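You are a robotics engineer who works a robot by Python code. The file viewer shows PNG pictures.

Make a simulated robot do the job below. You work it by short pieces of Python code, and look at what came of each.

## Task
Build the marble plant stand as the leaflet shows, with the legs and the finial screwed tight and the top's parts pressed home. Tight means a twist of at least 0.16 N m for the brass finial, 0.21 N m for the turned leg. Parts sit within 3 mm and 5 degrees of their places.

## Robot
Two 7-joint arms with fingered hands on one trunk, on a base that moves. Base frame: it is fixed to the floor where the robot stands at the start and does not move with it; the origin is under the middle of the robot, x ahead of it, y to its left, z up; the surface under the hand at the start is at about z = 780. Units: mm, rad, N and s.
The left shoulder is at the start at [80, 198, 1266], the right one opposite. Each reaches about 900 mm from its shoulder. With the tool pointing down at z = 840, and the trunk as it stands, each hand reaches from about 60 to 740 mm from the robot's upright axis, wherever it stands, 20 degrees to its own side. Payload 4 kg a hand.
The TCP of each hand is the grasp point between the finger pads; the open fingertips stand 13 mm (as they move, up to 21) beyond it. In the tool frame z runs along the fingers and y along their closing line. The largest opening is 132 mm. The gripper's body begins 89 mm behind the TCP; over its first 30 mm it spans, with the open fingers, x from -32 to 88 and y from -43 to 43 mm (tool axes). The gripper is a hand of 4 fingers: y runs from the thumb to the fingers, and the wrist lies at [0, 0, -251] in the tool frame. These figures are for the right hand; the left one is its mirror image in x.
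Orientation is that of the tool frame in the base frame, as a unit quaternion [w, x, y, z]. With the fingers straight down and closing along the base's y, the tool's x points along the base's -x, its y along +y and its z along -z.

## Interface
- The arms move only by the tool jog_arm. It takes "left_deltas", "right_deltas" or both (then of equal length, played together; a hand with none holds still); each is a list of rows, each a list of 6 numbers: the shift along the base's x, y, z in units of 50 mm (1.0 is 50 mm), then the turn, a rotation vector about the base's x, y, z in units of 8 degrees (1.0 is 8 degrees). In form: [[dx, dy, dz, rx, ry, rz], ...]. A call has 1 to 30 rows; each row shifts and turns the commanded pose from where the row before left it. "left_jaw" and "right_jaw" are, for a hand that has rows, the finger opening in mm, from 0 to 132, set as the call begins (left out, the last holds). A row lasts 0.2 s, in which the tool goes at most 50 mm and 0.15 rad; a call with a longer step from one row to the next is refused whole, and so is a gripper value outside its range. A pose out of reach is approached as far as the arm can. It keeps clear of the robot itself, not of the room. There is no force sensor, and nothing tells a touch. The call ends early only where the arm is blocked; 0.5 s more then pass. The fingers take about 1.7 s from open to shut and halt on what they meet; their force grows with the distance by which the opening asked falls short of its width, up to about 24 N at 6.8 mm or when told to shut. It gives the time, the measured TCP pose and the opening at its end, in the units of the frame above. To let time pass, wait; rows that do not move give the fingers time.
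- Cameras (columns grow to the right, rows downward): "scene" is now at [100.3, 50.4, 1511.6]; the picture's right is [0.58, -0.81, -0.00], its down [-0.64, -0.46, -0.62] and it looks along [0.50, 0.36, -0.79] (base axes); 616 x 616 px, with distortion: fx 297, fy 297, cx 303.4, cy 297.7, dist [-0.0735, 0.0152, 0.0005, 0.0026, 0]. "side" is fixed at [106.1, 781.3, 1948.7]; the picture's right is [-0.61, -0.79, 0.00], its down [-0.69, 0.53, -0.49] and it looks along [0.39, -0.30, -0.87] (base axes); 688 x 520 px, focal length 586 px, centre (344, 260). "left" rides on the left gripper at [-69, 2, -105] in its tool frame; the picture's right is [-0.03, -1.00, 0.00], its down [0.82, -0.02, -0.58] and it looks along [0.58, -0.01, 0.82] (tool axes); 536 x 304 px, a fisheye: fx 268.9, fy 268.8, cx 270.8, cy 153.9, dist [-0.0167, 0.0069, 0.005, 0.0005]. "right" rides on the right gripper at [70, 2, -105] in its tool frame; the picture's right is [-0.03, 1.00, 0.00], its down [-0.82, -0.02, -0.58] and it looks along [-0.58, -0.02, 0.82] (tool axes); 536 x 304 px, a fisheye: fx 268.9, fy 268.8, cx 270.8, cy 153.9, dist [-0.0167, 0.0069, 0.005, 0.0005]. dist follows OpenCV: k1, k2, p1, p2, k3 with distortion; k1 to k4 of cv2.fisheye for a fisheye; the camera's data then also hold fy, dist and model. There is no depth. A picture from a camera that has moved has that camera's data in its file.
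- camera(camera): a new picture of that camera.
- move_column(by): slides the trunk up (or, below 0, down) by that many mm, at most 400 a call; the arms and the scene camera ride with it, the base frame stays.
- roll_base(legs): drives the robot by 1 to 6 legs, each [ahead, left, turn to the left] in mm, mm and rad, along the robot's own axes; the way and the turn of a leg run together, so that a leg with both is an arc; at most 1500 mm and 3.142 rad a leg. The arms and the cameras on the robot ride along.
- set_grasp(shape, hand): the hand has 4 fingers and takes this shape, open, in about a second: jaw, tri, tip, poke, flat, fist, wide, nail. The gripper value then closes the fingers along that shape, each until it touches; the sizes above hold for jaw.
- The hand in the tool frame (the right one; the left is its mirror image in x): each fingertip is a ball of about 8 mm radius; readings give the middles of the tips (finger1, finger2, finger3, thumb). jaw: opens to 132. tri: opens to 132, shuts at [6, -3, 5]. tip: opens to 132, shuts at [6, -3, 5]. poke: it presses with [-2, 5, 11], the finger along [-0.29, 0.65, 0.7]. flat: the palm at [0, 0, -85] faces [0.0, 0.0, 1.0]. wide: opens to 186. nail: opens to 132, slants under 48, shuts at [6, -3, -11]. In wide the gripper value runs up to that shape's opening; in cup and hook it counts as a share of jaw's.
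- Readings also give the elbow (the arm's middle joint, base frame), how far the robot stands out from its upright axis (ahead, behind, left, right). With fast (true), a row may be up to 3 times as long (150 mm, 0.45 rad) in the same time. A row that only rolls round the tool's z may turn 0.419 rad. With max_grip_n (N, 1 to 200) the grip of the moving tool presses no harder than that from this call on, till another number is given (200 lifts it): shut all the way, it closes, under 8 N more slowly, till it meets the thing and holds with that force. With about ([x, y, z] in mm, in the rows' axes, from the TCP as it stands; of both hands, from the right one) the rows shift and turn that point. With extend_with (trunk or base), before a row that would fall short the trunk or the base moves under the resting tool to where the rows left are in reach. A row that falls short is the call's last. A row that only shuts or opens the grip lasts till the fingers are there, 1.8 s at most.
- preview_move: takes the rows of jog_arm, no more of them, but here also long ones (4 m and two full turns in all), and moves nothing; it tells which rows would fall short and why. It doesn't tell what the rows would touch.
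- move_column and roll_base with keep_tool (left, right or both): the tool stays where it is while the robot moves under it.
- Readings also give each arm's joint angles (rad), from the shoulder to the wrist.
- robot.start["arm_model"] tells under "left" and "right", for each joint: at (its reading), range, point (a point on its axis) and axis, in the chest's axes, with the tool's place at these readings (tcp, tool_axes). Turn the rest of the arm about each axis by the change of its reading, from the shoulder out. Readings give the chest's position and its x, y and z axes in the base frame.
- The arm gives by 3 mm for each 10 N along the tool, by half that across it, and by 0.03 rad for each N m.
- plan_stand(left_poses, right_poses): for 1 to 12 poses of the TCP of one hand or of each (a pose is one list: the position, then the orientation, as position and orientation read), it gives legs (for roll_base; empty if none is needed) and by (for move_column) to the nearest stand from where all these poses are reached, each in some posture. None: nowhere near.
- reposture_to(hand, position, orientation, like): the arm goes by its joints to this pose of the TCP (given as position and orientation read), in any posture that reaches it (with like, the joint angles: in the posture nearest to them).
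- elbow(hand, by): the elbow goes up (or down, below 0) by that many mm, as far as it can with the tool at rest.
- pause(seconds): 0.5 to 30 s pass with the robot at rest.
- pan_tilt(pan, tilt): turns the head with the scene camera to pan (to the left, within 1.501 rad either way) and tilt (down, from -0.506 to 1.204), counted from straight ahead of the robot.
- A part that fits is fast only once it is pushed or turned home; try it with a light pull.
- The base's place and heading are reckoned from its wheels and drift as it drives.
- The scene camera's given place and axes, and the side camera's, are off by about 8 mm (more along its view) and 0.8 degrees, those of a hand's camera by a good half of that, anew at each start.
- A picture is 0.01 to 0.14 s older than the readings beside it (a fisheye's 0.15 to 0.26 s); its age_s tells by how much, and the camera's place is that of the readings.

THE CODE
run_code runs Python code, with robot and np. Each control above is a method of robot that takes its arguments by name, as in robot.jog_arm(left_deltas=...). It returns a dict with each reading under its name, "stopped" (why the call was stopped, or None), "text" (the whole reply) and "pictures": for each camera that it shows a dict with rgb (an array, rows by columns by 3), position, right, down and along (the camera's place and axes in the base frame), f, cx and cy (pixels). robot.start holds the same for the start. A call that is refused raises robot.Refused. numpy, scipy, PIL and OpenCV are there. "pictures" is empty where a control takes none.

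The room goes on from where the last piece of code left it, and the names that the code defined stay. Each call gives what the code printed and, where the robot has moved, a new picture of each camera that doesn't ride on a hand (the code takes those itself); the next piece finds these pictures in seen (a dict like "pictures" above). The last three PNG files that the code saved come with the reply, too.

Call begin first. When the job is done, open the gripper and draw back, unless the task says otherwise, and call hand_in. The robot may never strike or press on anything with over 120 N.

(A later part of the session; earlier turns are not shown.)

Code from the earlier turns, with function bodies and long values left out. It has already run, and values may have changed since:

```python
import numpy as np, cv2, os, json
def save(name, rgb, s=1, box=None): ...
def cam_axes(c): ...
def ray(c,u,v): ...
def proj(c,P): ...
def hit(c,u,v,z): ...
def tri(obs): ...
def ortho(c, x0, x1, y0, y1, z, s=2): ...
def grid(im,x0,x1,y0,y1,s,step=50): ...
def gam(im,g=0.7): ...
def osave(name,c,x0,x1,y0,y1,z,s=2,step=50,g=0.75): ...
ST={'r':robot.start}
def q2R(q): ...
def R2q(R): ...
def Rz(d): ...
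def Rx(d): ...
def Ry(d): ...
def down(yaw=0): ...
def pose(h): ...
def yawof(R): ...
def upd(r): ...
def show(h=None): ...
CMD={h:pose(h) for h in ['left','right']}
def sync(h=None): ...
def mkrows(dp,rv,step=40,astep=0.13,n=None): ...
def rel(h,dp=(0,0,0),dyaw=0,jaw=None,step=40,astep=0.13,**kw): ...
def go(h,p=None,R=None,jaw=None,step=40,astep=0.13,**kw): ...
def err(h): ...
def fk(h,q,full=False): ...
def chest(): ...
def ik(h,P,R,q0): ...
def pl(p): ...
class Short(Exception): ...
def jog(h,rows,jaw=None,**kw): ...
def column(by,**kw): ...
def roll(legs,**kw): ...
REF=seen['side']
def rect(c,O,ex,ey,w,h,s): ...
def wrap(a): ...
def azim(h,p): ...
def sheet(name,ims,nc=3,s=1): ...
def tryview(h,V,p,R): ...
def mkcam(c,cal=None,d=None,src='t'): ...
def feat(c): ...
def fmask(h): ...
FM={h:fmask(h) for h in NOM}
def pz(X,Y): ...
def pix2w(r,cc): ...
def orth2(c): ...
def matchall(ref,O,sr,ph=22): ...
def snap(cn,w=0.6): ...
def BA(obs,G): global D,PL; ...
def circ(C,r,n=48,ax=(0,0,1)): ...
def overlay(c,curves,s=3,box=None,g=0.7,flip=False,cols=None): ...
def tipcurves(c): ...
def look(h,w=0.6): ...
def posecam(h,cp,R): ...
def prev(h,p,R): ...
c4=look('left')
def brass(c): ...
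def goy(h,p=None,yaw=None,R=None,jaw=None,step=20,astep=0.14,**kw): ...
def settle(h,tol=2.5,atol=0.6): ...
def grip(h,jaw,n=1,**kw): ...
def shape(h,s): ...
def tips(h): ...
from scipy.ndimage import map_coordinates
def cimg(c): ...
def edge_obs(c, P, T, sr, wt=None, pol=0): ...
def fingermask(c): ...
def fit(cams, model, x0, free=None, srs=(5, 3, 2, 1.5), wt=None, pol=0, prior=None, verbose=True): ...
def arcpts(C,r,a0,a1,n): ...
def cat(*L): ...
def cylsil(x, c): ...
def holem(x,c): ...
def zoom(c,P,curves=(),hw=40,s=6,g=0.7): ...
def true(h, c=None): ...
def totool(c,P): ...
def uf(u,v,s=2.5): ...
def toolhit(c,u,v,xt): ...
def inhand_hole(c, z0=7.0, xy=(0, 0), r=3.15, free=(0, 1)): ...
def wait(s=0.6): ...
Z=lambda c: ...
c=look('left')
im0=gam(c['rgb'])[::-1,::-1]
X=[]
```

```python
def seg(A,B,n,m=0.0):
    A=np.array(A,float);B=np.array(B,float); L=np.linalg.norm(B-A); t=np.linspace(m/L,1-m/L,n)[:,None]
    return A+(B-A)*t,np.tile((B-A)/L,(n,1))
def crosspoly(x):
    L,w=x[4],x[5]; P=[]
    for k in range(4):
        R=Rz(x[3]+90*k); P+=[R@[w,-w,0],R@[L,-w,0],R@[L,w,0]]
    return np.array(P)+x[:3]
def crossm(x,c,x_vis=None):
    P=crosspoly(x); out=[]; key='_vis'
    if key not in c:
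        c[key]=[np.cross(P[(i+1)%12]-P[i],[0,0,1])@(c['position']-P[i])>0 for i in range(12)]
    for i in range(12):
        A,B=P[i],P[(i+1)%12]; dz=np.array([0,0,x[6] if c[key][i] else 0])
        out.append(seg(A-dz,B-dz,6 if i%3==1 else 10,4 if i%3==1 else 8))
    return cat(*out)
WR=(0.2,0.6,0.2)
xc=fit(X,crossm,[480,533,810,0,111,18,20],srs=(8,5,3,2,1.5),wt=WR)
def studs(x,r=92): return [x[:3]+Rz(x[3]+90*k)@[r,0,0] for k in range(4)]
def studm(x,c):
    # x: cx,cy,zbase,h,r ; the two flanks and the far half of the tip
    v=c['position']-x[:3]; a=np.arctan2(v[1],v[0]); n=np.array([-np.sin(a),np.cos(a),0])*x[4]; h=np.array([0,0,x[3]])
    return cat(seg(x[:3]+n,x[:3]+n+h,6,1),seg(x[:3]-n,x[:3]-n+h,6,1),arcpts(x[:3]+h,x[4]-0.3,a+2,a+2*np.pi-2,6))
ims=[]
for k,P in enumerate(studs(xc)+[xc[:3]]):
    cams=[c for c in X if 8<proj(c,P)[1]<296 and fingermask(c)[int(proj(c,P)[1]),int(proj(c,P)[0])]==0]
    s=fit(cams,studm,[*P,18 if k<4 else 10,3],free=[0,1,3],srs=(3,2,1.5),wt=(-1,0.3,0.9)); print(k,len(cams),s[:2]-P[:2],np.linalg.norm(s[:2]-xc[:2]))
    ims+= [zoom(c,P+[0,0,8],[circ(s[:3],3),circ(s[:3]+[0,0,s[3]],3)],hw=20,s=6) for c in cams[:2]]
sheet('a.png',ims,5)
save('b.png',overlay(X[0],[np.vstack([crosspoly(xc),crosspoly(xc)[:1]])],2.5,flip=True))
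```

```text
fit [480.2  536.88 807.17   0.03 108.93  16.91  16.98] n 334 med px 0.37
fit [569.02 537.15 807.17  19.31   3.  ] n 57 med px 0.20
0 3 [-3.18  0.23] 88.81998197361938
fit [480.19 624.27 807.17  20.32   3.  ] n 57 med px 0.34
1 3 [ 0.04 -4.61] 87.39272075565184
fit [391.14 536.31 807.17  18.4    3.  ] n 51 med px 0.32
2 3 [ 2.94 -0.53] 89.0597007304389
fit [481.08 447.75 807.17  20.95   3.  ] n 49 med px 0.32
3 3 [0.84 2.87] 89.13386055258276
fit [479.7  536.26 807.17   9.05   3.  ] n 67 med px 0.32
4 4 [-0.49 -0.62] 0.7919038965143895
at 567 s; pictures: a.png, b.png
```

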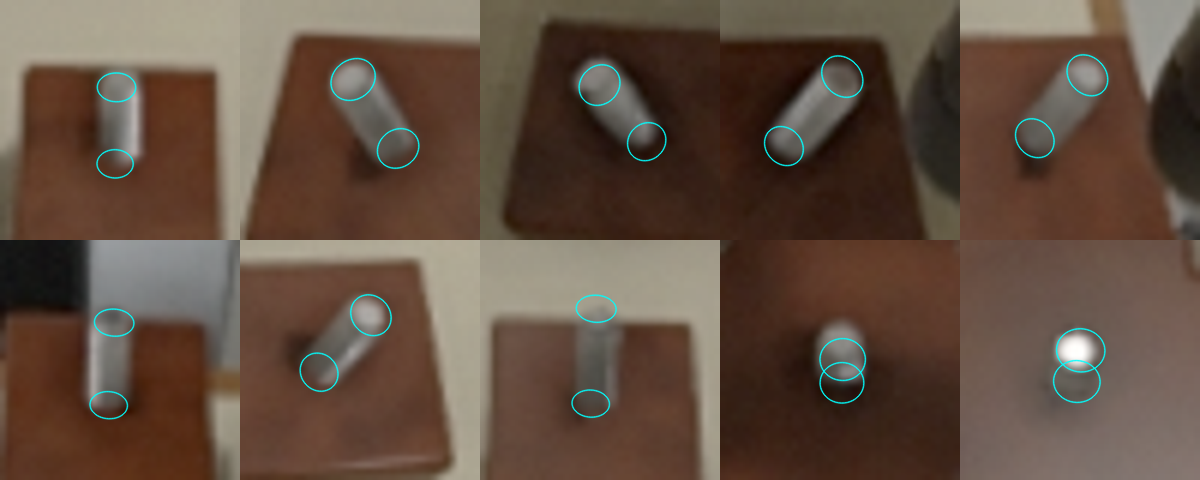

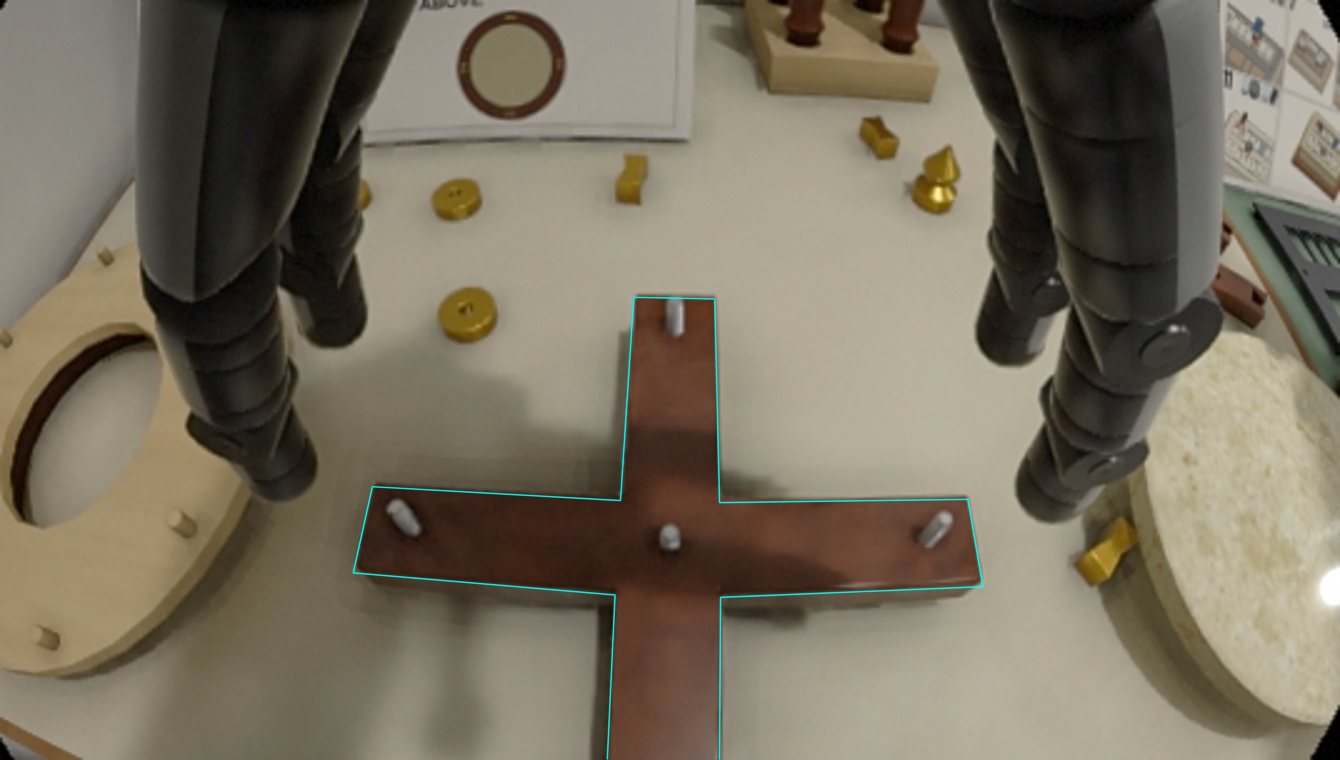

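```python
def shifted(c,d):
    o=dict(c); o['position']=c['position']+d
    if 'kp' in c: o['kp']=c['kp']+d
    return o
# per-view registration on the cross outline, then studs
X2=[]
for c in X:
    cimg(c); fingermask(c)
    x1=fit([c],crossm,xc,free=[0,1,2],srs=(2,1.5),wt=WR,prior=[1,1,0.6],verbose=False); print(x1[:3]-xc[:3]); X2.append(shifted(c,xc[:3]-x1[:3]))
xc=fit(X2,crossm,xc,srs=(2,1.5),wt=WR)
def stud2(x,c):
    v=c['position']-x[:3]; a=np.arctan2(v[1],v[0]); n=np.array([-np.sin(a),np.cos(a),0])*x[4]; h=np.array([0,0,x[3]])
    return cat(seg(x[:3]+n,x[:3]+n+h,6,2),seg(x[:3]-n,x[:3]-n+h,6,2),arcpts(x[:3],x[4],a-1.2,a+1.2,6))
for k,P in enumerate(studs(xc,89)+[xc[:3]]):
    cams=[c for c in X2 if 8<proj(c,P)[1]<296 and fingermask(c)[int(proj(c,P)[1]),int(proj(c,P)[0])]==0]
    s=fit(cams,stud2,[P[0],P[1],808,16 if k<4 else 9,3],free=[0,1,2,4],srs=(2,1.5),wt=(-1,0.3,0.9)); print(k,len(cams),s[:2]-P[:2],np.linalg.norm(s[:2]-xc[:2]))
# heights from the low view
def uf6(u,v,box=(170,180,400,290),s=6): return box[2]-u/s-0.5, box[3]-v/s-0.5
def hitx(c,u,v,x):
    d=ray(c,u,v); return c['position']+d*(x-c['position'][0])/d[0]
for n,(u,v,x) in dict(near_tip=(592,110,394),near_top=(592,244,374),near_bot=(592,396,374),right_tip=(1138,187,483),right_top=(1138,291,466),right_bot=(1138,393,466),left_tip=(220,195,483),ctr_tip=(665,225,483),foot=(1130,456,472)).items():
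    print(n,hitx(c4,*uf6(u,v),x))
```

```text
[ 1.57 -0.4  -0.38]
[ 0.27 -0.02 -0.35]
[ 0.06 -0.98  0.08]
[-0.3   0.29 -0.23]
fit [480.2  536.9  807.46   0.02 108.73  16.81  18.17] n 332 med px 0.14
fit [569.21 537.07 809.65  16.     3.39] n 58 med px 0.14
0 3 [0.02 0.14] 89.0165073069038
fit [480.11 625.7  809.65  16.     3.5 ] n 58 med px 0.12
1 3 [-0.06 -0.2 ] 88.802010974452
fit [391.16 536.74 809.6   16.     3.43] n 58 med px 0.12
2 3 [-0.03 -0.14] 89.0332593677777
fit [480.18 447.74 809.4   16.     3.3 ] n 58 med px 0.07
3 3 [-0.04 -0.16] 89.15895292439517
fit [480.14 536.94 809.14   9.     3.23] n 67 med px 0.14
4 4 [-0.06  0.03] 0.06491413480224191
near_tip [394.   529.29 829.38]
near_top [374.   526.32 809.86]
near_bot [374.   526.26 791.31]
right_tip [483.   439.78 830.13]
right_top [466.   442.71 809.45]
right_bot [466.   442.14 791.06]
left_tip [483.   615.37 829.85]
ctr_tip [483.   527.87 820.14]
foot [472.   441.98 779.25]
at 567 s; pictures: none, as the robot has not moved
```

```python
XC=xc.copy()
column(-50); goy('right',[520,130,950],0)
goy('left',[560,520,900],180,step=15); goy('left',[600,450,860],R=Rz(-35)@Ry(-20)@down(180),step=12)
f1=look('left')
goy('left',[640,410,880],170,step=12); f2=look('left')
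goy('left',[640,420,880],110,step=12); f3=look('left'); show()
sheet('a.png',[zoom(c,[684,390,797],hw=35,s=7) for c in (f1,f2,f3)],3)
save('b.png',overlay(f1,[],2.5,flip=True))
```

```text
left [639.1 419.8 879.7] yaw 110.1 z [0.002, 0.003, -1.0] w 131.9 jaw q [-0.46, 0.45, 0.47, 0.86, 2.35, 2.22, 0.04]
right [519.3 130.  950.8] yaw 0.1 z [-0.006, -0.004, -1.0] w 132.0 jaw q [0.34, -0.39, 1.38, 1.0, 2.04, 2.64, 0.1]
base [79.6, 469.8, -0.021] chest [81.8, 470.7, 1330.3] t 579.3 out [649.0, 275.0, 287.0, 415.0]
at 579 s; pictures: scene, side, a.png, b.png
```

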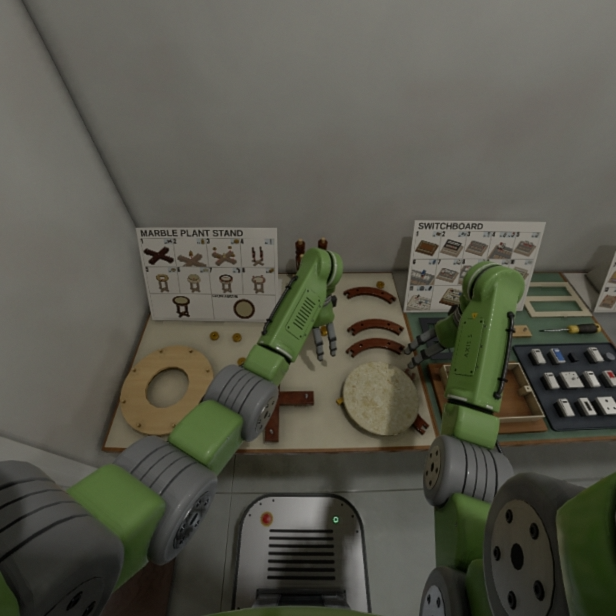

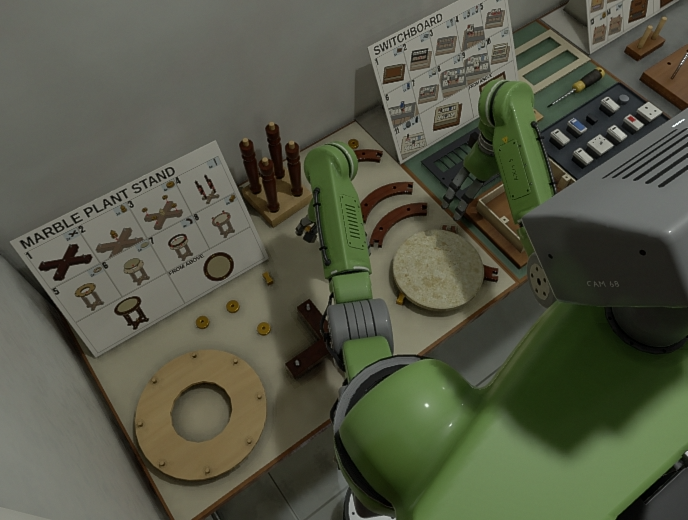

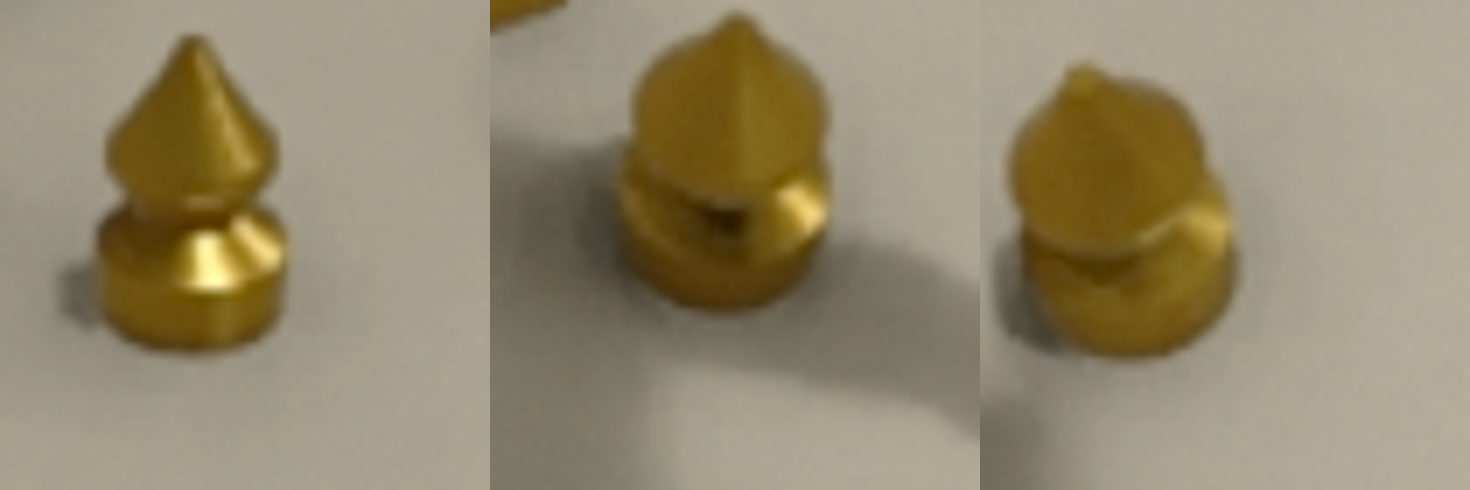

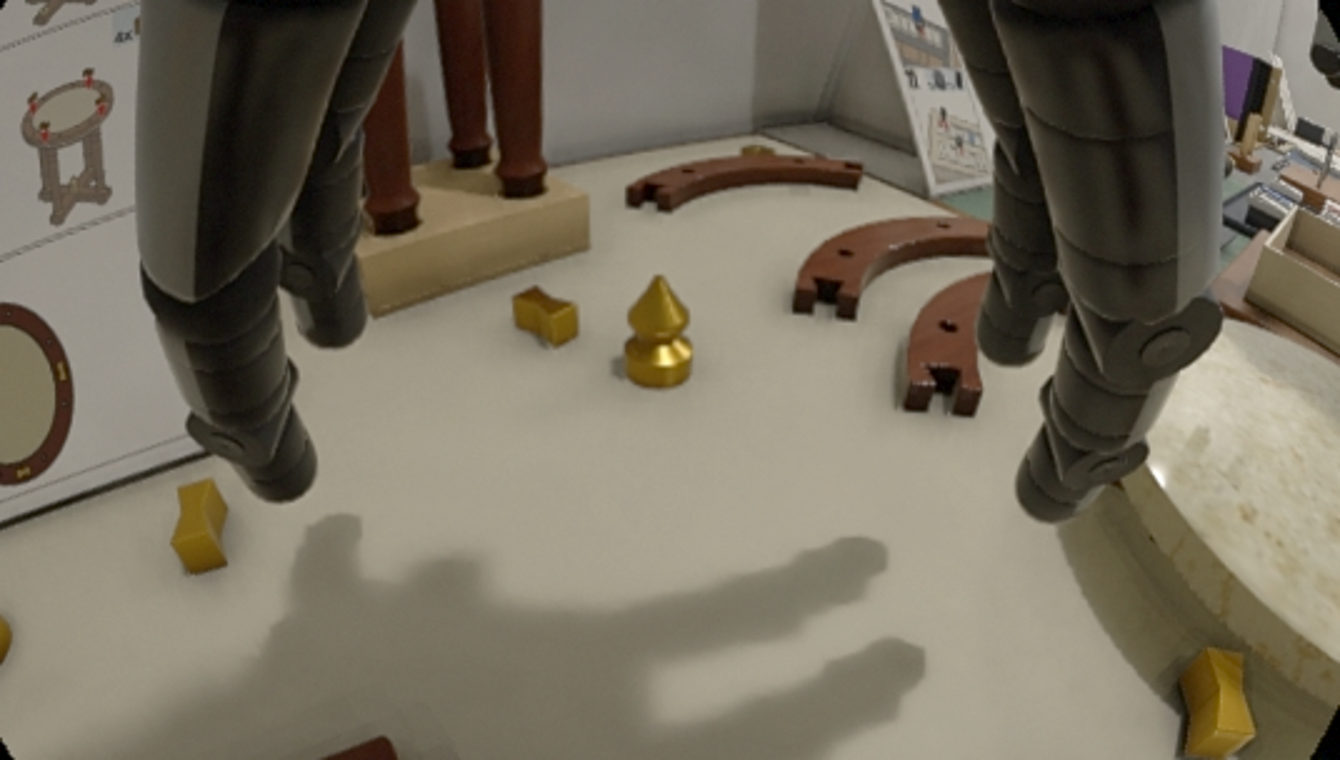

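```python
def revpts(base,axis,prof,tt,aa):
    # prof: Nx2 (h,r); tt: fractional index along the profile; aa: angles
    prof=np.array(prof,float); h=np.interp(tt,np.arange(len(prof)),prof[:,0]); r=np.interp(tt,np.arange(len(prof)),prof[:,1])
    w=np.array(axis,float)/np.linalg.norm(axis); u=np.cross([0,1,0],w); u/=np.linalg.norm(u); v=np.cross(w,u)
    P=np.array(base)+h[:,None]*w+r[:,None]*(np.cos(aa)[:,None]*u+np.sin(aa)[:,None]*v)
    return P,-np.sin(aa)[:,None]*u+np.cos(aa)[:,None]*v
def revsil(c,base,axis,prof,dens=1.0,gap=1.5):
    prof=np.array(prof,float)
    ts=np.concatenate([np.linspace(i,i+1,max(2,int(np.linalg.norm(prof[i+1]-prof[i])/dens)+1))[:-1] for i in range(len(prof)-1)]+[[len(prof)-1]])
    an=np.linspace(0,2*np.pi,120,endpoint=False); TT,AA=np.meshgrid(ts,an,indexing='ij')
    P,_=revpts(base,axis,prof,TT.ravel(),AA.ravel()); uv=proj(c,P); lo=uv.min(0)-3; k=6
    q=((uv-lo)*k); m=np.zeros((int(q[:,1].max())+20,int(q[:,0].max())+20),np.uint8); Q=q.reshape(len(ts),-1,2)
    for i in range(len(ts)-1): cv2.fillConvexPoly(m,cv2.convexHull(np.round(np.vstack([Q[i],Q[i+1]])*4).astype(np.int32)),1,8,2)
    dt=cv2.distanceTransform(m,cv2.DIST_L2,3); d=map_coordinates(dt,[q[:,1],q[:,0]],order=1)
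    idx=np.where(d<1.3)[0]; idx=idx[np.argsort(d[idx])]; keep=[]; occ=set()
    for i in idx:
        key=tuple((uv[i]//gap).astype(int))
        if key not in occ: occ.add(key); keep.append(i)
    keep=np.array(keep); return TT.ravel()[keep],AA.ravel()[keep]
def fitrev(cams,geom,x0,free=None,srs=(4,2,1.5),hr=None,**kw):
    # geom(x) -> base,axis,profile
    x=np.array(x0,float); vb=kw.pop('verbose',True)
    for j,sr in enumerate(srs):
        sil={}
        for c in cams:
            tt,aa=revsil(c,*geom(x)); 
            if hr is not None:
                pr=np.array(geom(x)[2],float); hh=np.interp(tt,np.arange(len(pr)),pr[:,0]); s=(hh>=hr[0])&(hh<=hr[1]); tt,aa=tt[s],aa[s]
            sil[id(c)]=(tt,aa)
        x=fit(cams,lambda x,c:revpts(*geom(x),*sil[id(c)]),x,free,srs=(sr,),verbose=vb and j==len(srs)-1,**kw)
    return x
def revdots(c,base,axis,prof):
    P,_=revpts(base,axis,prof,*revsil(c,base,axis,prof,gap=2.5)); return P
def dots(im,c,P,box,s,col=(0,255,255)):
    im=np.ascontiguousarray(im[::-1,::-1]); uv=(proj(c,P)-box[:2]+0.5)*s-0.5
    for u,v in uv: cv2.circle(im,(int(round(u)),int(round(v))),1,col,-1)
    return im[::-1,::-1]
def zoomd(c,C,P,hw=40,s=6,curves=(),g=0.7):
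    u,v=np.round(proj(c,C)).astype(int); box=(u-hw,v-hw,u+hw,v+hw)
    return dots(overlay(c,curves,s,box,g,flip=True),c,P,np.array(box),s)
gf=lambda x:([x[0],x[1],x[2]],[0,0,1],[(0,x[3]),(x[4],x[3]),(x[5],x[6]),(x[7],x[8]),(x[9],1.5)])
tipP,_=tri([(f1,*uf(659,276))]+[(c,*(np.round(proj(c,[684,390,797]))+35-np.array(p)/7-0.5)) for c,p in ((f2,(738-490,18)),(f3,(1082-980,78)))]); print(tipP,_)
xf=fitrev([f1,f2,f3],gf,[tipP[0],tipP[1],780,12,11,17,6.5,26,10.5,tipP[2]-780],srs=(4,3,2,1.5),wt=(0,0,1))
sheet('a.png',[zoomd(c,[684,390,797],revdots(c,*gf(xf)),hw=35,s=7) for c in (f1,f2,f3)],3)
```

```text
[699.44 387.89 818.18] [0.49696082711171297, 0.2660403276523515, 0.6954155809930133]
fit [699.81 387.63 776.9   12.77  10.41  17.67   7.26  23.94  11.27  39.35] n 287 med px 0.26
at 579 s; pictures: a.png
```

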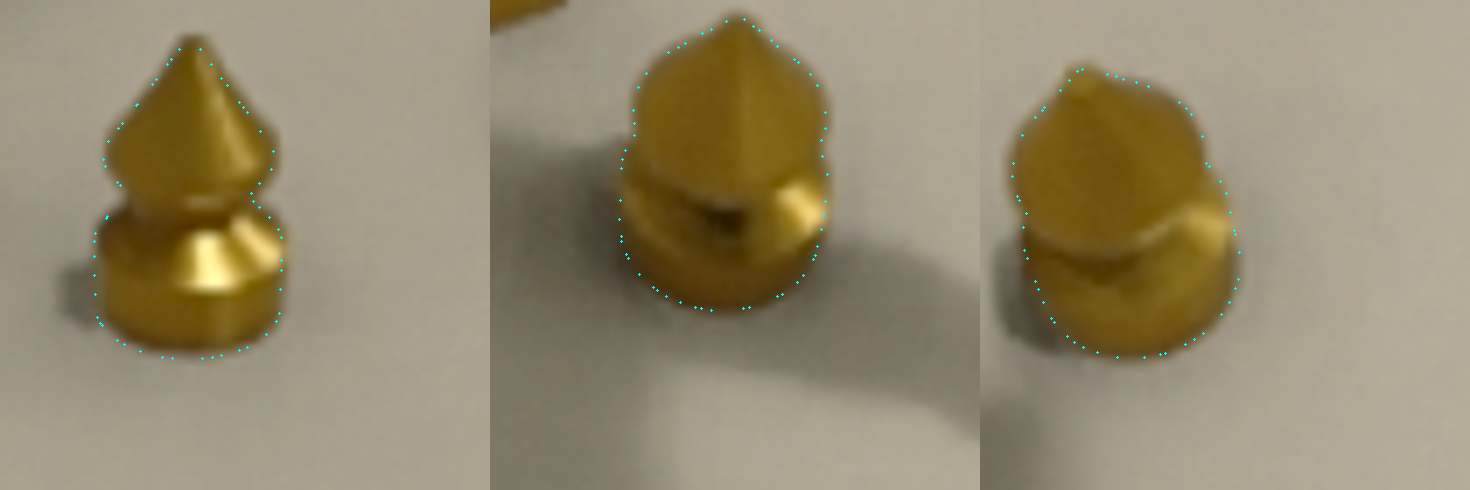

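```python
FIN=[(0,12),(9.5,12),(15,7),(22,10.8),(38.5,1.5)]
goy('left',[560,560,900],100,step=15); goy('left',[480,655,880],90,jaw=56,step=15)
RH=Rx(-15)@down(90)
pin=np.array([XC[0],XC[1]+98,803.0]); pH=pin-RH@np.array([18,0,5]); print(pH)
goy('left',pH+[0,0,35],R=RH,step=8); show('left')
c=look('left'); x1=fit([c],crossm,XC,free=[0,1,3],srs=(4,2,1.5),wt=WR)
save('a.png',overlay(c,[np.vstack([crosspoly(x1),crosspoly(x1)[:1]])],2.5,flip=True)); print(c['kp']-CMD['left'][0])
```

```text
[480.2  653.58 803.17]
left [479.3 653.9 837. ] yaw 90.1 z [-0.002, -0.258, -0.966] w 55.8 jaw q [0.18, -0.5, 0.86, 1.45, 2.54, 2.35, -0.96]
fit [479.87 530.89 807.46  -0.13 108.73  16.81  18.17] n 68 med px 0.31
[-1.38 -0.15 -0.62]
at 586 s; pictures: scene, side, a.png
```

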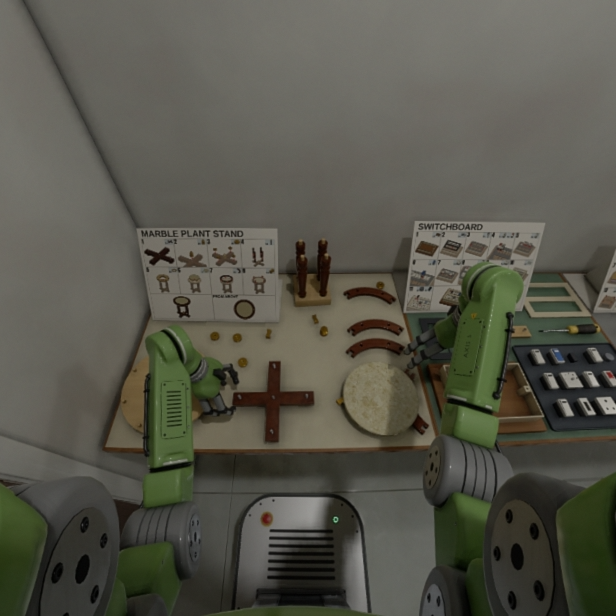

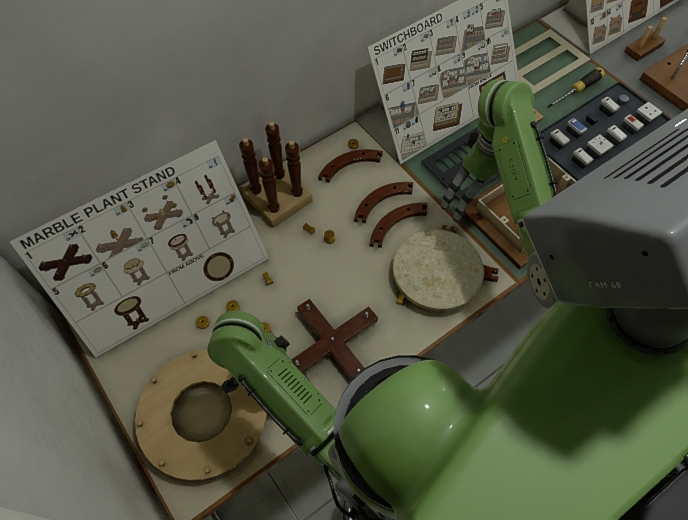

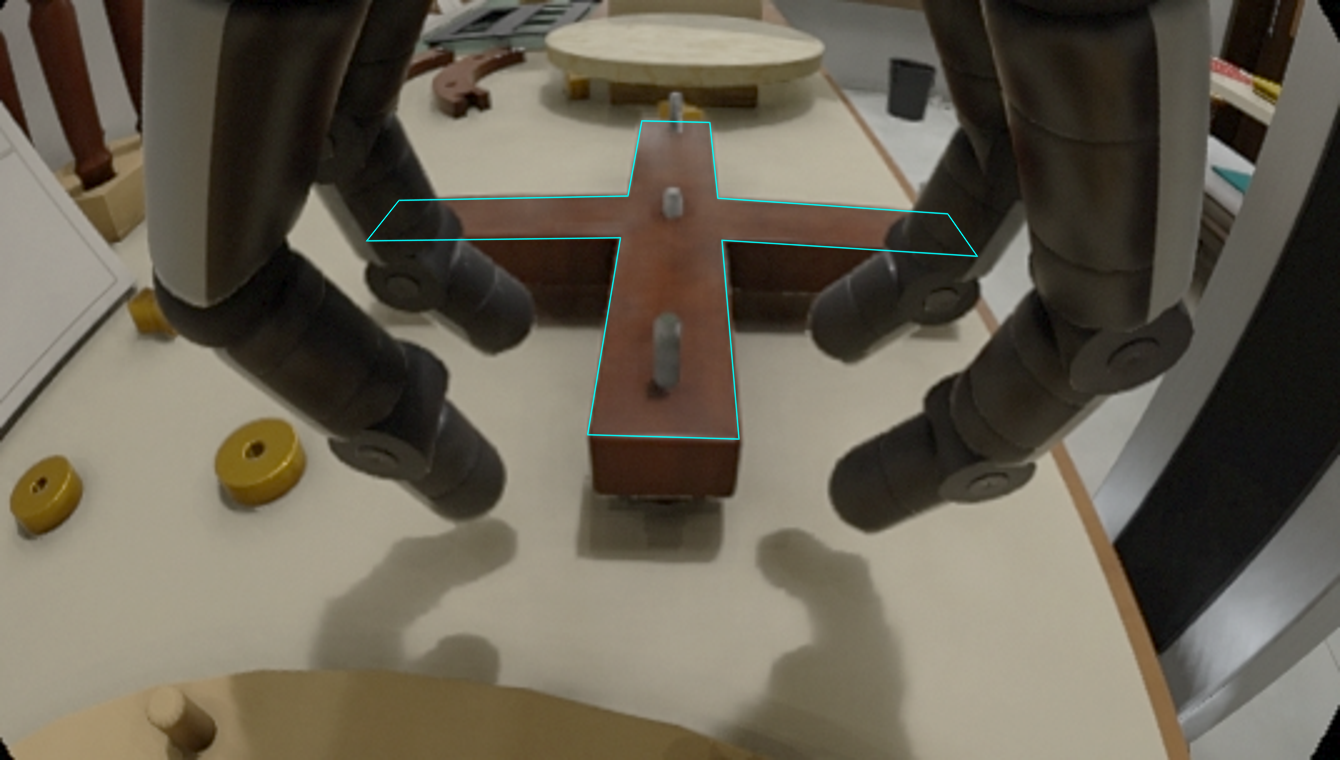

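```python
x1=fit([c],crossm,x1,free=[0,1,2,3],srs=(2,1.5,1.5),wt=WR)
def crossall(x,c):
    out=[crossm(x,c)]
    return cat(*out)
for P,uv in ((studs(XC,89)[1]+[0,0,21.5],(668,320)),(XC[:3]+[0,0,11.5],(673,191)),(studs(XC,89)[3]+[0,0,21.5],(675,96)),(studs(XC,89)[1]+[0,0,1.5],(666,383))):
    print(proj(c,P),uf(*uv))
sd=seen['side']; save('a.png',np.hstack([gam(REF['rgb'][280:400,270:400]),gam(sd['rgb'][280:400,270:400])]),5)
print(ST['r']['robot x, y, heading'],chest())
for k in (X[1],f3,c): 
    P,RR=fk('left',k['q']); print(k['chest'][1]@P+k['chest'][0]-k['kp'],k['kp0']-k['tp'])
```

```text
fit [479.7  534.28 809.29  -0.01 108.73  16.81  18.17] n 71 med px 0.21
[269.2  174.87] (268.3, 175.5)
[266.91 225.93] (266.3, 227.1)
[265.56 265.71] (265.5, 265.1)
[269.66 146.99] (269.1, 150.3)
[79.6, 469.8, -0.021] (array([  80.6,  471. , 1332.7]), array([[ 1.  ,  0.02,  0.  ],
       [-0.02,  1.  , -0.  ],
       [-0.  ,  0.  ,  1.  ]]))
[-2.31 -1.28  0.77] [-0.94  0.19  0.65]
[-2.08 -2.36  1.75] [0.97 0.61 0.84]
[-1.41 -1.75  1.21] [-0.96 -0.94  0.7 ]
at 586 s; pictures: a.png
```

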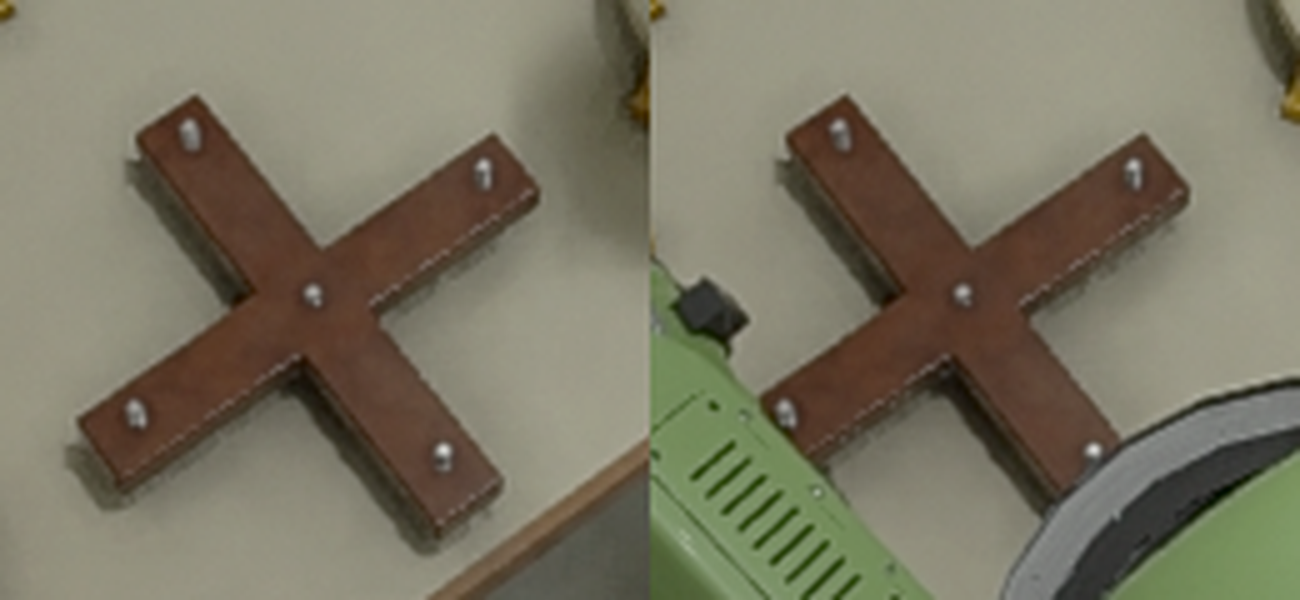

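```python
def roundedge(P,T,outw,rho,c):
    v=P-c['position']; n=np.cross(T,v); n/=np.linalg.norm(n,axis=1,keepdims=True); n*=np.sign((n*outw).sum(1))[:,None]
    return P+rho*n,T
def crossm(x,c):
    rho=x[7]; y=np.array(x[:7]); y[4]-=rho; y[5]-=rho; P=crosspoly(y); out=[]
    if '_vis' not in c: c['_vis']=[np.cross(P[(i+1)%12]-P[i],[0,0,1])@(c['position']-P[i])>0 for i in range(12)]
    for i in range(12):
        A,B=P[i],P[(i+1)%12]; o=np.cross(B-A,[0,0,1]); o/=np.linalg.norm(o); vis=c['_vis'][i]
        dz=np.array([0,0,x[6]-rho if vis else rho])
        s=seg(A-dz,B-dz,6 if i%3==1 else 10,4 if i%3==1 else 8)
        out.append(roundedge(*s,o+[0,0,-1 if vis else 1],rho,c))
    return cat(*out)
x1=fit(X2+[c],crossm,[*XC[:2],809,0,108.5,17,20,1.5],free=[0,1,2,3,4,5,6,7],srs=(2,1.5,1.5),wt=WR)
for k in X2+[c]: fit([k],crossm,x1,free=[0,1,3],srs=(2,1.5),wt=WR)
XC=x1.copy()
goy('left',pH+[0.8,0,0],R=RH,step=4)
c=look('left'); x2=fit([c],crossm,XC,free=[0,1,3],srs=(3,2,1.5),wt=WR); print(totool(c,[x2[0],x2[1]+98,803]))
save('a.png',overlay(c,[np.vstack([crosspoly(x2),crosspoly(x2)[:1]])],2.5,flip=True))
```

```text
fit [480.18 536.93 812.69  -0.01 108.81  16.99  29.     7.35] n 383 med px 0.18
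fit [480.23 536.87 812.69   0.08 108.81  16.99  29.     7.35] n 84 med px 0.16
fit [480.13 537.05 812.69   0.08 108.81  16.99  29.     7.35] n 81 med px 0.19
fit [480.38 536.89 812.69  -0.08 108.81  16.99  29.     7.35] n 76 med px 0.14
fit [480.21 536.95 812.69  -0.03 108.81  16.99  29.     7.35] n 90 med px 0.16
fit [479.91 536.39 812.69  -0.21 108.81  16.99  29.     7.35] n 61 med px 0.23
fit [480.77 537.35 812.69  -0.14 108.81  16.99  29.     7.35] n 51 med px 0.25
[16.62 -1.33  5.18]
at 589 s; pictures: scene, side, a.png
```

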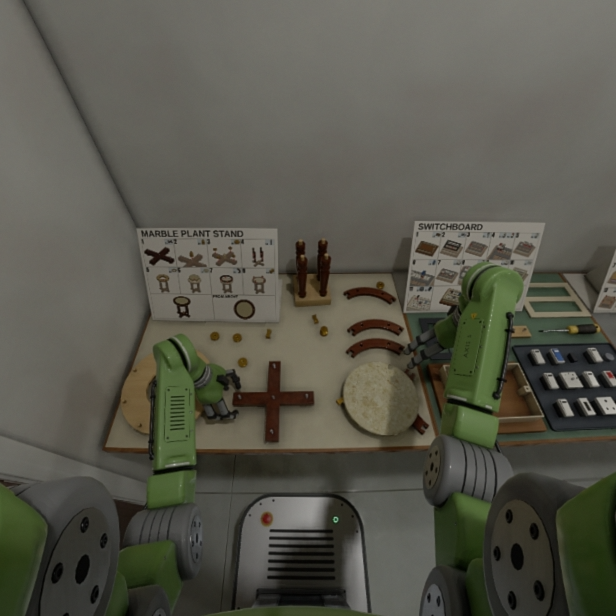

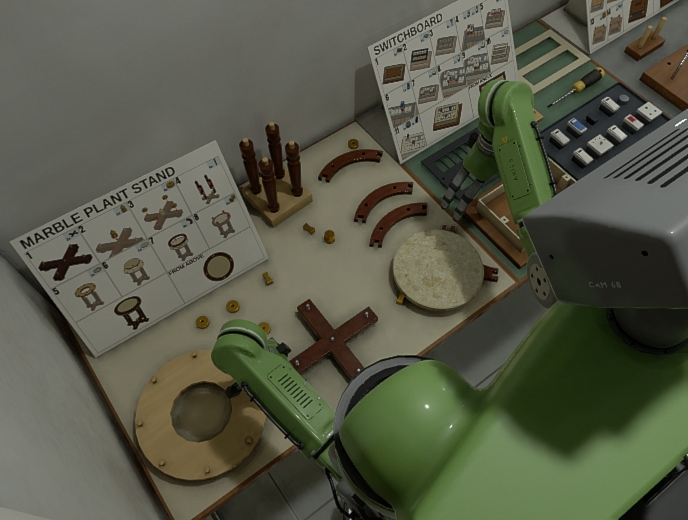

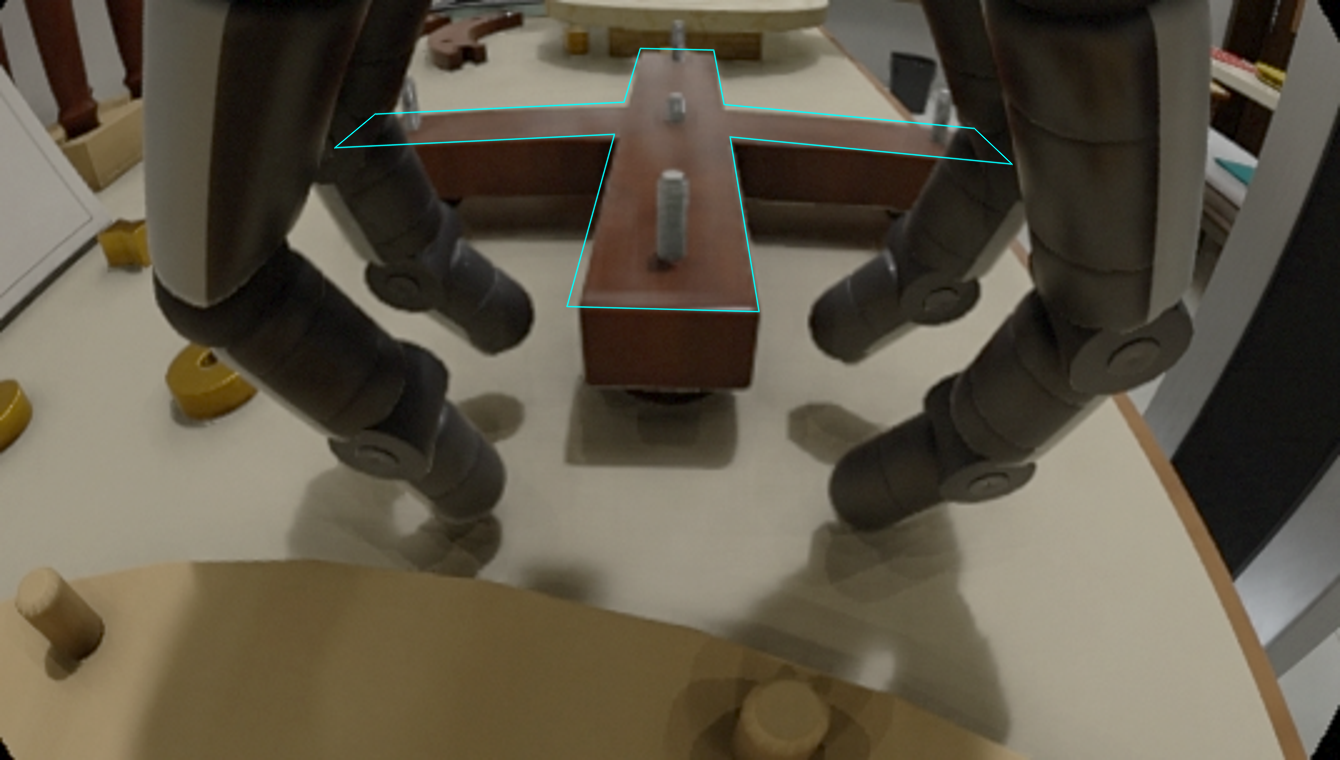

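```python
XC=fit(X2,crossm,[*XC[:2],809,0,108.5,17,20,2.0],free=[0,1,3,4,5,6],srs=(2,1.5,1.5),wt=WR)
rel('left',[1.3,0,-1.2]); grip('left',24,max_grip_n=16); wait(1.0); print(ST['r']['left_width'],tips('left'),err('left'))
cl=look('left'); x2=fit([cl],crossm,XC,free=[0,1,3],srs=(3,2,1.5),wt=WR)
goy('right',[600,300,930],90,step=15); goy('right',[682,388,880],180,jaw=40,step=15); goy('right',[682,388,845],180,step=8)
c=look('right'); show('right')
gF=lambda x:(x[:3],[0,0,1],FIN)
xf=fitrev([c],gF,[699.7,387.7,779.5],free=[0,1],srs=(5,3,2,1.5),wt=(0,0,1)); print(totool(c,xf+[0,0,15.5]))
sheet('a.png',[zoomd(c,xf+[0,0,15],revdots(c,*gF(xf)),hw=70,s=4),zoom(cl,XC[:3]+[0,60,0],hw=70,s=4)],2)
```

```text
fit [480.17 536.93 809.     0.01 108.62  16.8   21.46   2.  ] n 330 med px 0.16
25.3 [[-18.1  20.1   5.2]
 [ 18.2  23.    5.4]
 [ 18.5 -22.8   6.3]
 [-19.5 -20.3   5.1]] [-1.1   0.22  1.53  0.05  0.16 -0.02]
fit [480.51 530.49 809.     0.31 108.62  16.8   21.46   2.  ] n 65 med px 0.48
right [681.7 388.  847.8] yaw 179.9 z [0.002, 0.004, -1.0] w 39.9 jaw q [-0.24, 0.39, 0.81, 0.33, 2.56, 1.85, -1.94]
fit [698.57 387.43 779.5 ] n 54 med px 0.45
[16.88  0.87 52.52]
at 601 s; pictures: scene, side, a.png
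```

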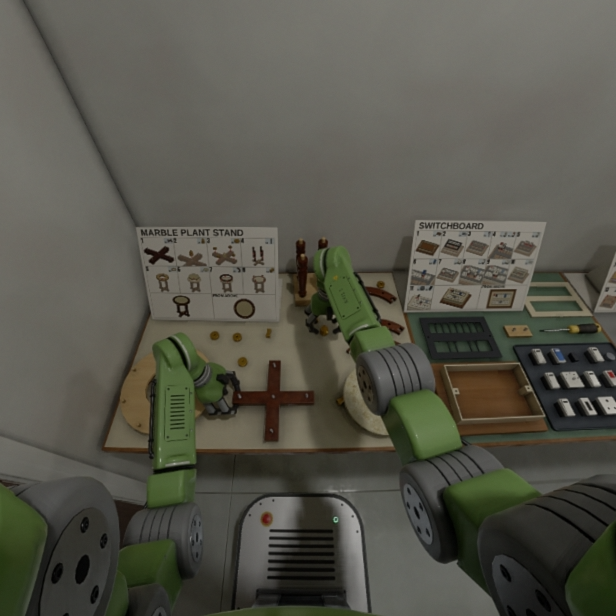

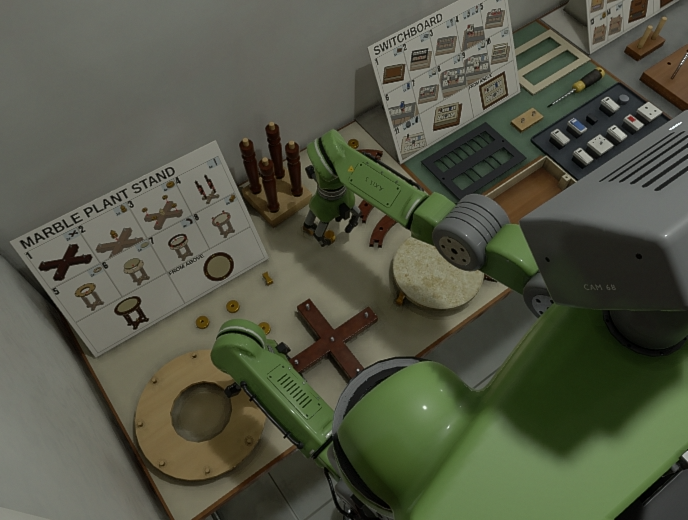

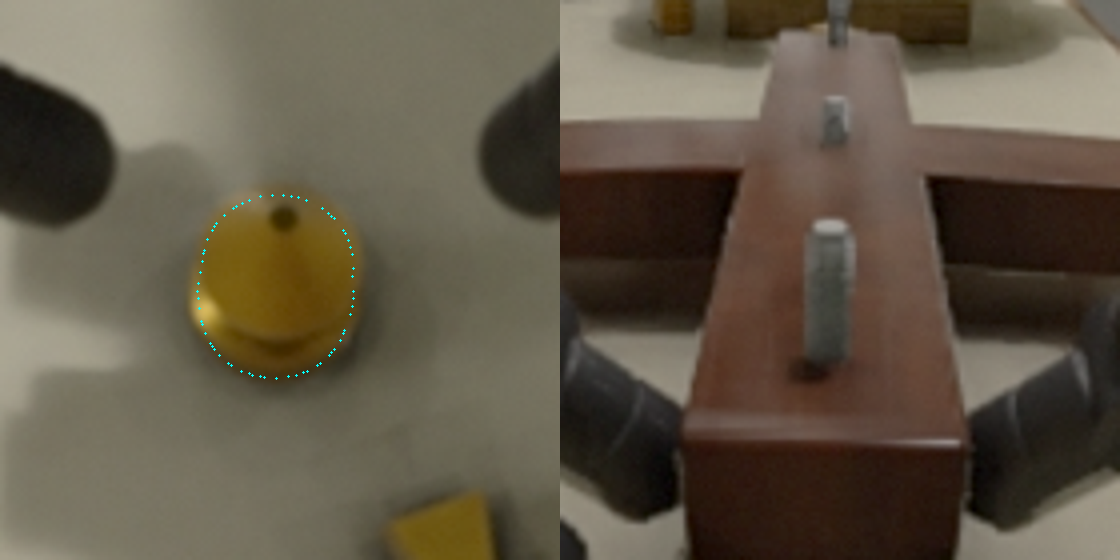

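```python
def cimg(c):
    if '_g' not in c:
        im=c['rgb'].astype(np.float32)/255.; c['_g']=cv2.GaussianBlur(im,(0,0),0.6)*1.3
    return c['_g']
x=fitrev([f1,f2,f3,c],gf,[699.5,387.6,779,12.5,10,16,7.2,22.5,11.2,39],srs=(3,2,1.5),wt=(0,0,1))
for k in (f1,f2,f3,c): fitrev([k],gf,x,free=[0,1],srs=(2,1.5),wt=(0,0,1))
def tipuv(k,u,v,C,hw,s): return np.round(proj(k,C))+hw-np.array([u,v])/s-0.5
print(tri([(f1,*uf(659,278)),(f3,*tipuv(f3,102,78,[684,390,797],35,7)),(c,*tipuv(c,283,218,xf+[0,0,15],70,4))]))
print([ (proj(cl,P),tipuv(cl,u,v,XC[:3]+[0,60,0],70,4)) for P,u,v in ((studs(XC,89)[1]+[0,0,20],829-560,226),(XC[:3]+[0,0,10],835-560,100))])
sheet('a.png',[zoomd(k,[699,388,797],revdots(k,*gf(x)),hw=30,s=6) for k in (f1,f2,f3,c)],4)
```

```text
fit [699.25 387.68 777.8   13.04  10.26  16.31   8.29  23.71  11.56  39.85] n 322 med px 0.24
fit [699.39 387.33 777.8   13.04  10.26  16.31   8.29  23.71  11.56  39.85] n 100 med px 0.14
fit [699.09 387.75 777.8   13.04  10.26  16.31   8.29  23.71  11.56  39.85] n 92 med px 0.14
fit [699.67 388.29 777.8   13.04  10.26  16.31   8.29  23.71  11.56  39.85] n 96 med px 0.14
fit [699.28 387.06 777.8   13.04  10.26  16.31   8.29  23.71  11.56  39.85] n 27 med px 0.12
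(array([698.62, 388.08, 818.21]), [0.2249388248161456, 0.9007125888507902, 0.7510278229458739])
[(array([261.66, 232.32]), array([265.25, 234.  ])), (array([262.27, 263.83]), array([263.75, 265.5 ]))]
at 601 s; pictures: a.png
```

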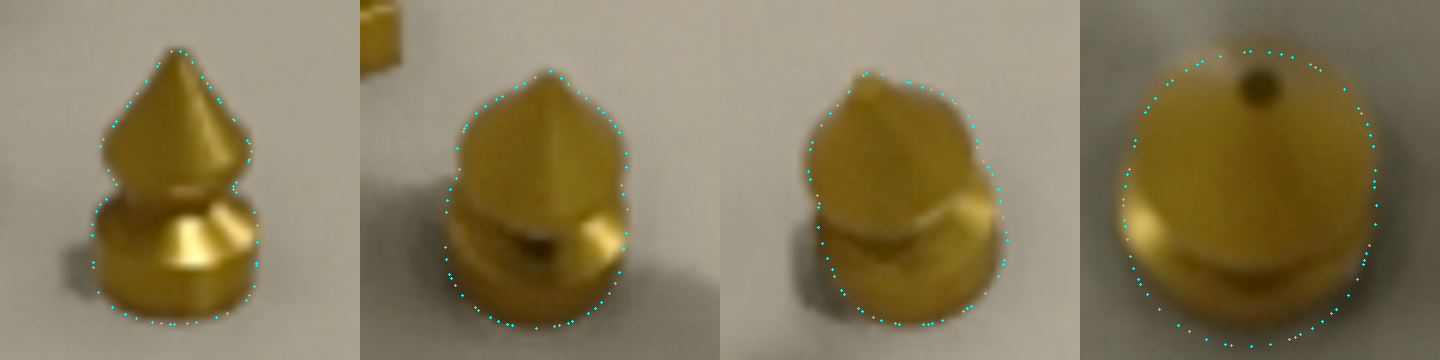

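```python
def fingermask(c):
    if '_m' not in c:
        if abs(c['tips'][0][1])>70 and abs(c['tips'][0][2]-5)<3: c['_m']=1-FM[c['hand']]
        else:
            im=cv2.GaussianBlur(c['rgb'].astype(np.float32),(0,0),1); mx=im.max(2); mn=im.min(2)
            m=(((mx-mn<0.14*mx+2)&(mx<100))|((mx<40)&(mx-mn<12))).astype(np.uint8); m=cv2.morphologyEx(m,cv2.MORPH_OPEN,np.ones((9,9),np.uint8))
            for t in c['tips']:
                P=c['kp']+c['kR']@t; cv2.fillConvexPoly(m,np.round(proj(c,circ(P,8,ax=P-c['position']))).astype(np.int32),1)
            c['_m']=cv2.dilate(m,np.ones((7,7),np.uint8))
    return c['_m']
FIN=[(0,12.7),(9.3,12.7),(15,8),(22.5,11.4),(38.8,1.5)]
def aim(h,c,P,tp):
    # shift that brings the tool-frame point tp onto the world point P
    return np.array(P,float)-(c['kp']+c['kR']@np.array(tp,float))
rel('right',aim('right',c,[699,387.7,794.5+12],[18,0,5]),step=5)
c=look('right'); xf=fitrev([c],gF,[699,387.7,779],free=[0,1],srs=(4,3,2,1.5),wt=(0,0,1)); print(totool(c,xf+[0,0,15.5]))
rel('right',aim('right',c,xf+[0,0,15.5],[18,0,5]),step=3)
c=look('right'); xf=fitrev([c],gF,xf,free=[0,1],srs=(3,2,1.5),wt=(0,0,1)); print(totool(c,xf+[0,0,15.5]),c['kp'])
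save('a.png',zoomd(c,xf+[0,0,15],revdots(c,*gF(xf)),hw=90,s=4))
```

```text
fit [698.63 388.38 779.  ] n 98 med px 0.18
[18.84  0.8  16.17]
fit [699.47 388.54 779.  ] n 89 med px 0.16
[17.27 -0.65  4.33] [682.18 387.94 798.77]
at 606 s; pictures: scene, side, a.png
```

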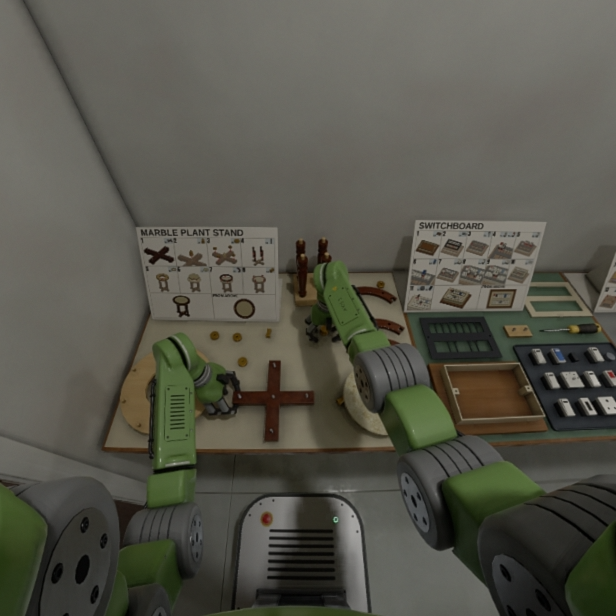

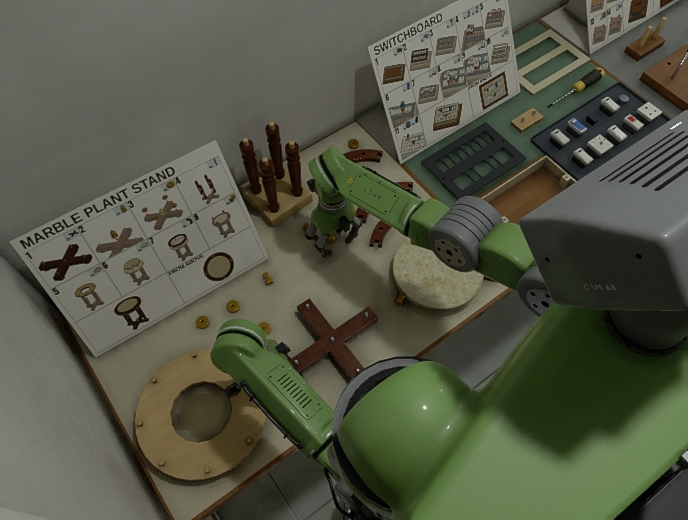

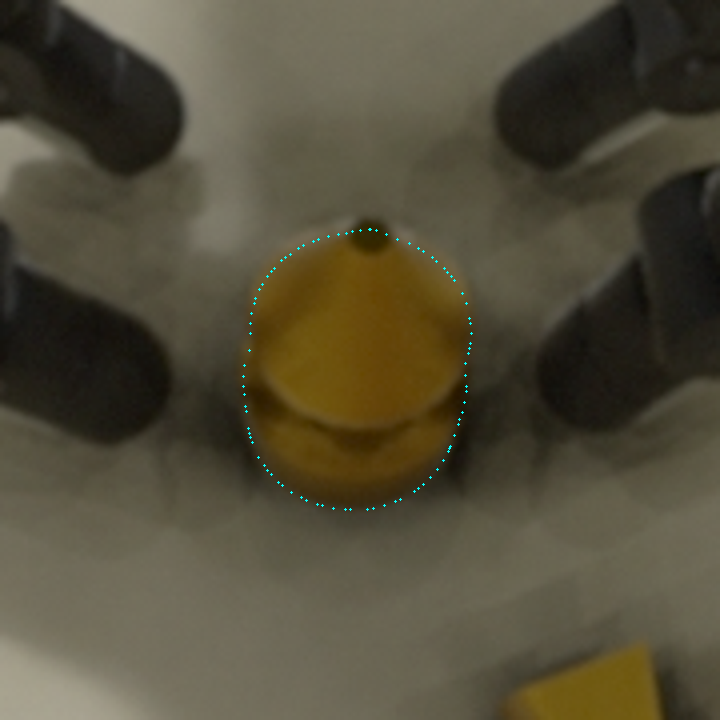

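```python
rel('right',[-0.6,0,0.8]); grip('right',0,max_grip_n=7); wait(1.0); print(ST['r']['right_width'],tips('right'))
c0=look('right')
rel('right',[0,0,15],step=4); wait(1.5)
c=look('right'); print(ST['r']['right_width'],tips('right'))
def gFt(c):
    return lambda x:(c['kp']+c['kR']@x[:3],c['kR']@np.array([x[3]/57.3,x[4]/57.3,-1]),FIN)
xt=fitrev([c],gFt(c),[18,0,20.5,0,0],srs=(4,3,2,1.5),wt=(0,0,1),prior=[3,3,1.5,5,5])
C=c['kp']+c['kR']@[18,0,5]
sheet('a.png',[zoom(c0,c0['kp']+c0['kR']@[18,0,5],hw=70,s=4),zoomd(c,C,revdots(c,*gFt(c)(xt)),hw=70,s=4)],2)
```

```text
11.2 [[ 17.6  18.5   5.6]
 [-17.7   7.2   5.1]
 [-18.1  -5.7   5.2]
 [ 18.  -16.7   5.6]]
8.4 [[ 19.   14.5   4.2]
 [-18.5   6.    5.7]
 [-18.4  -5.3   4.9]
 [ 18.2 -14.5   5.4]]
fit [15.92  0.13 31.92 -6.22 -1.38] n 74 med px 0.12
at 612 s; pictures: scene, side, a.png
```

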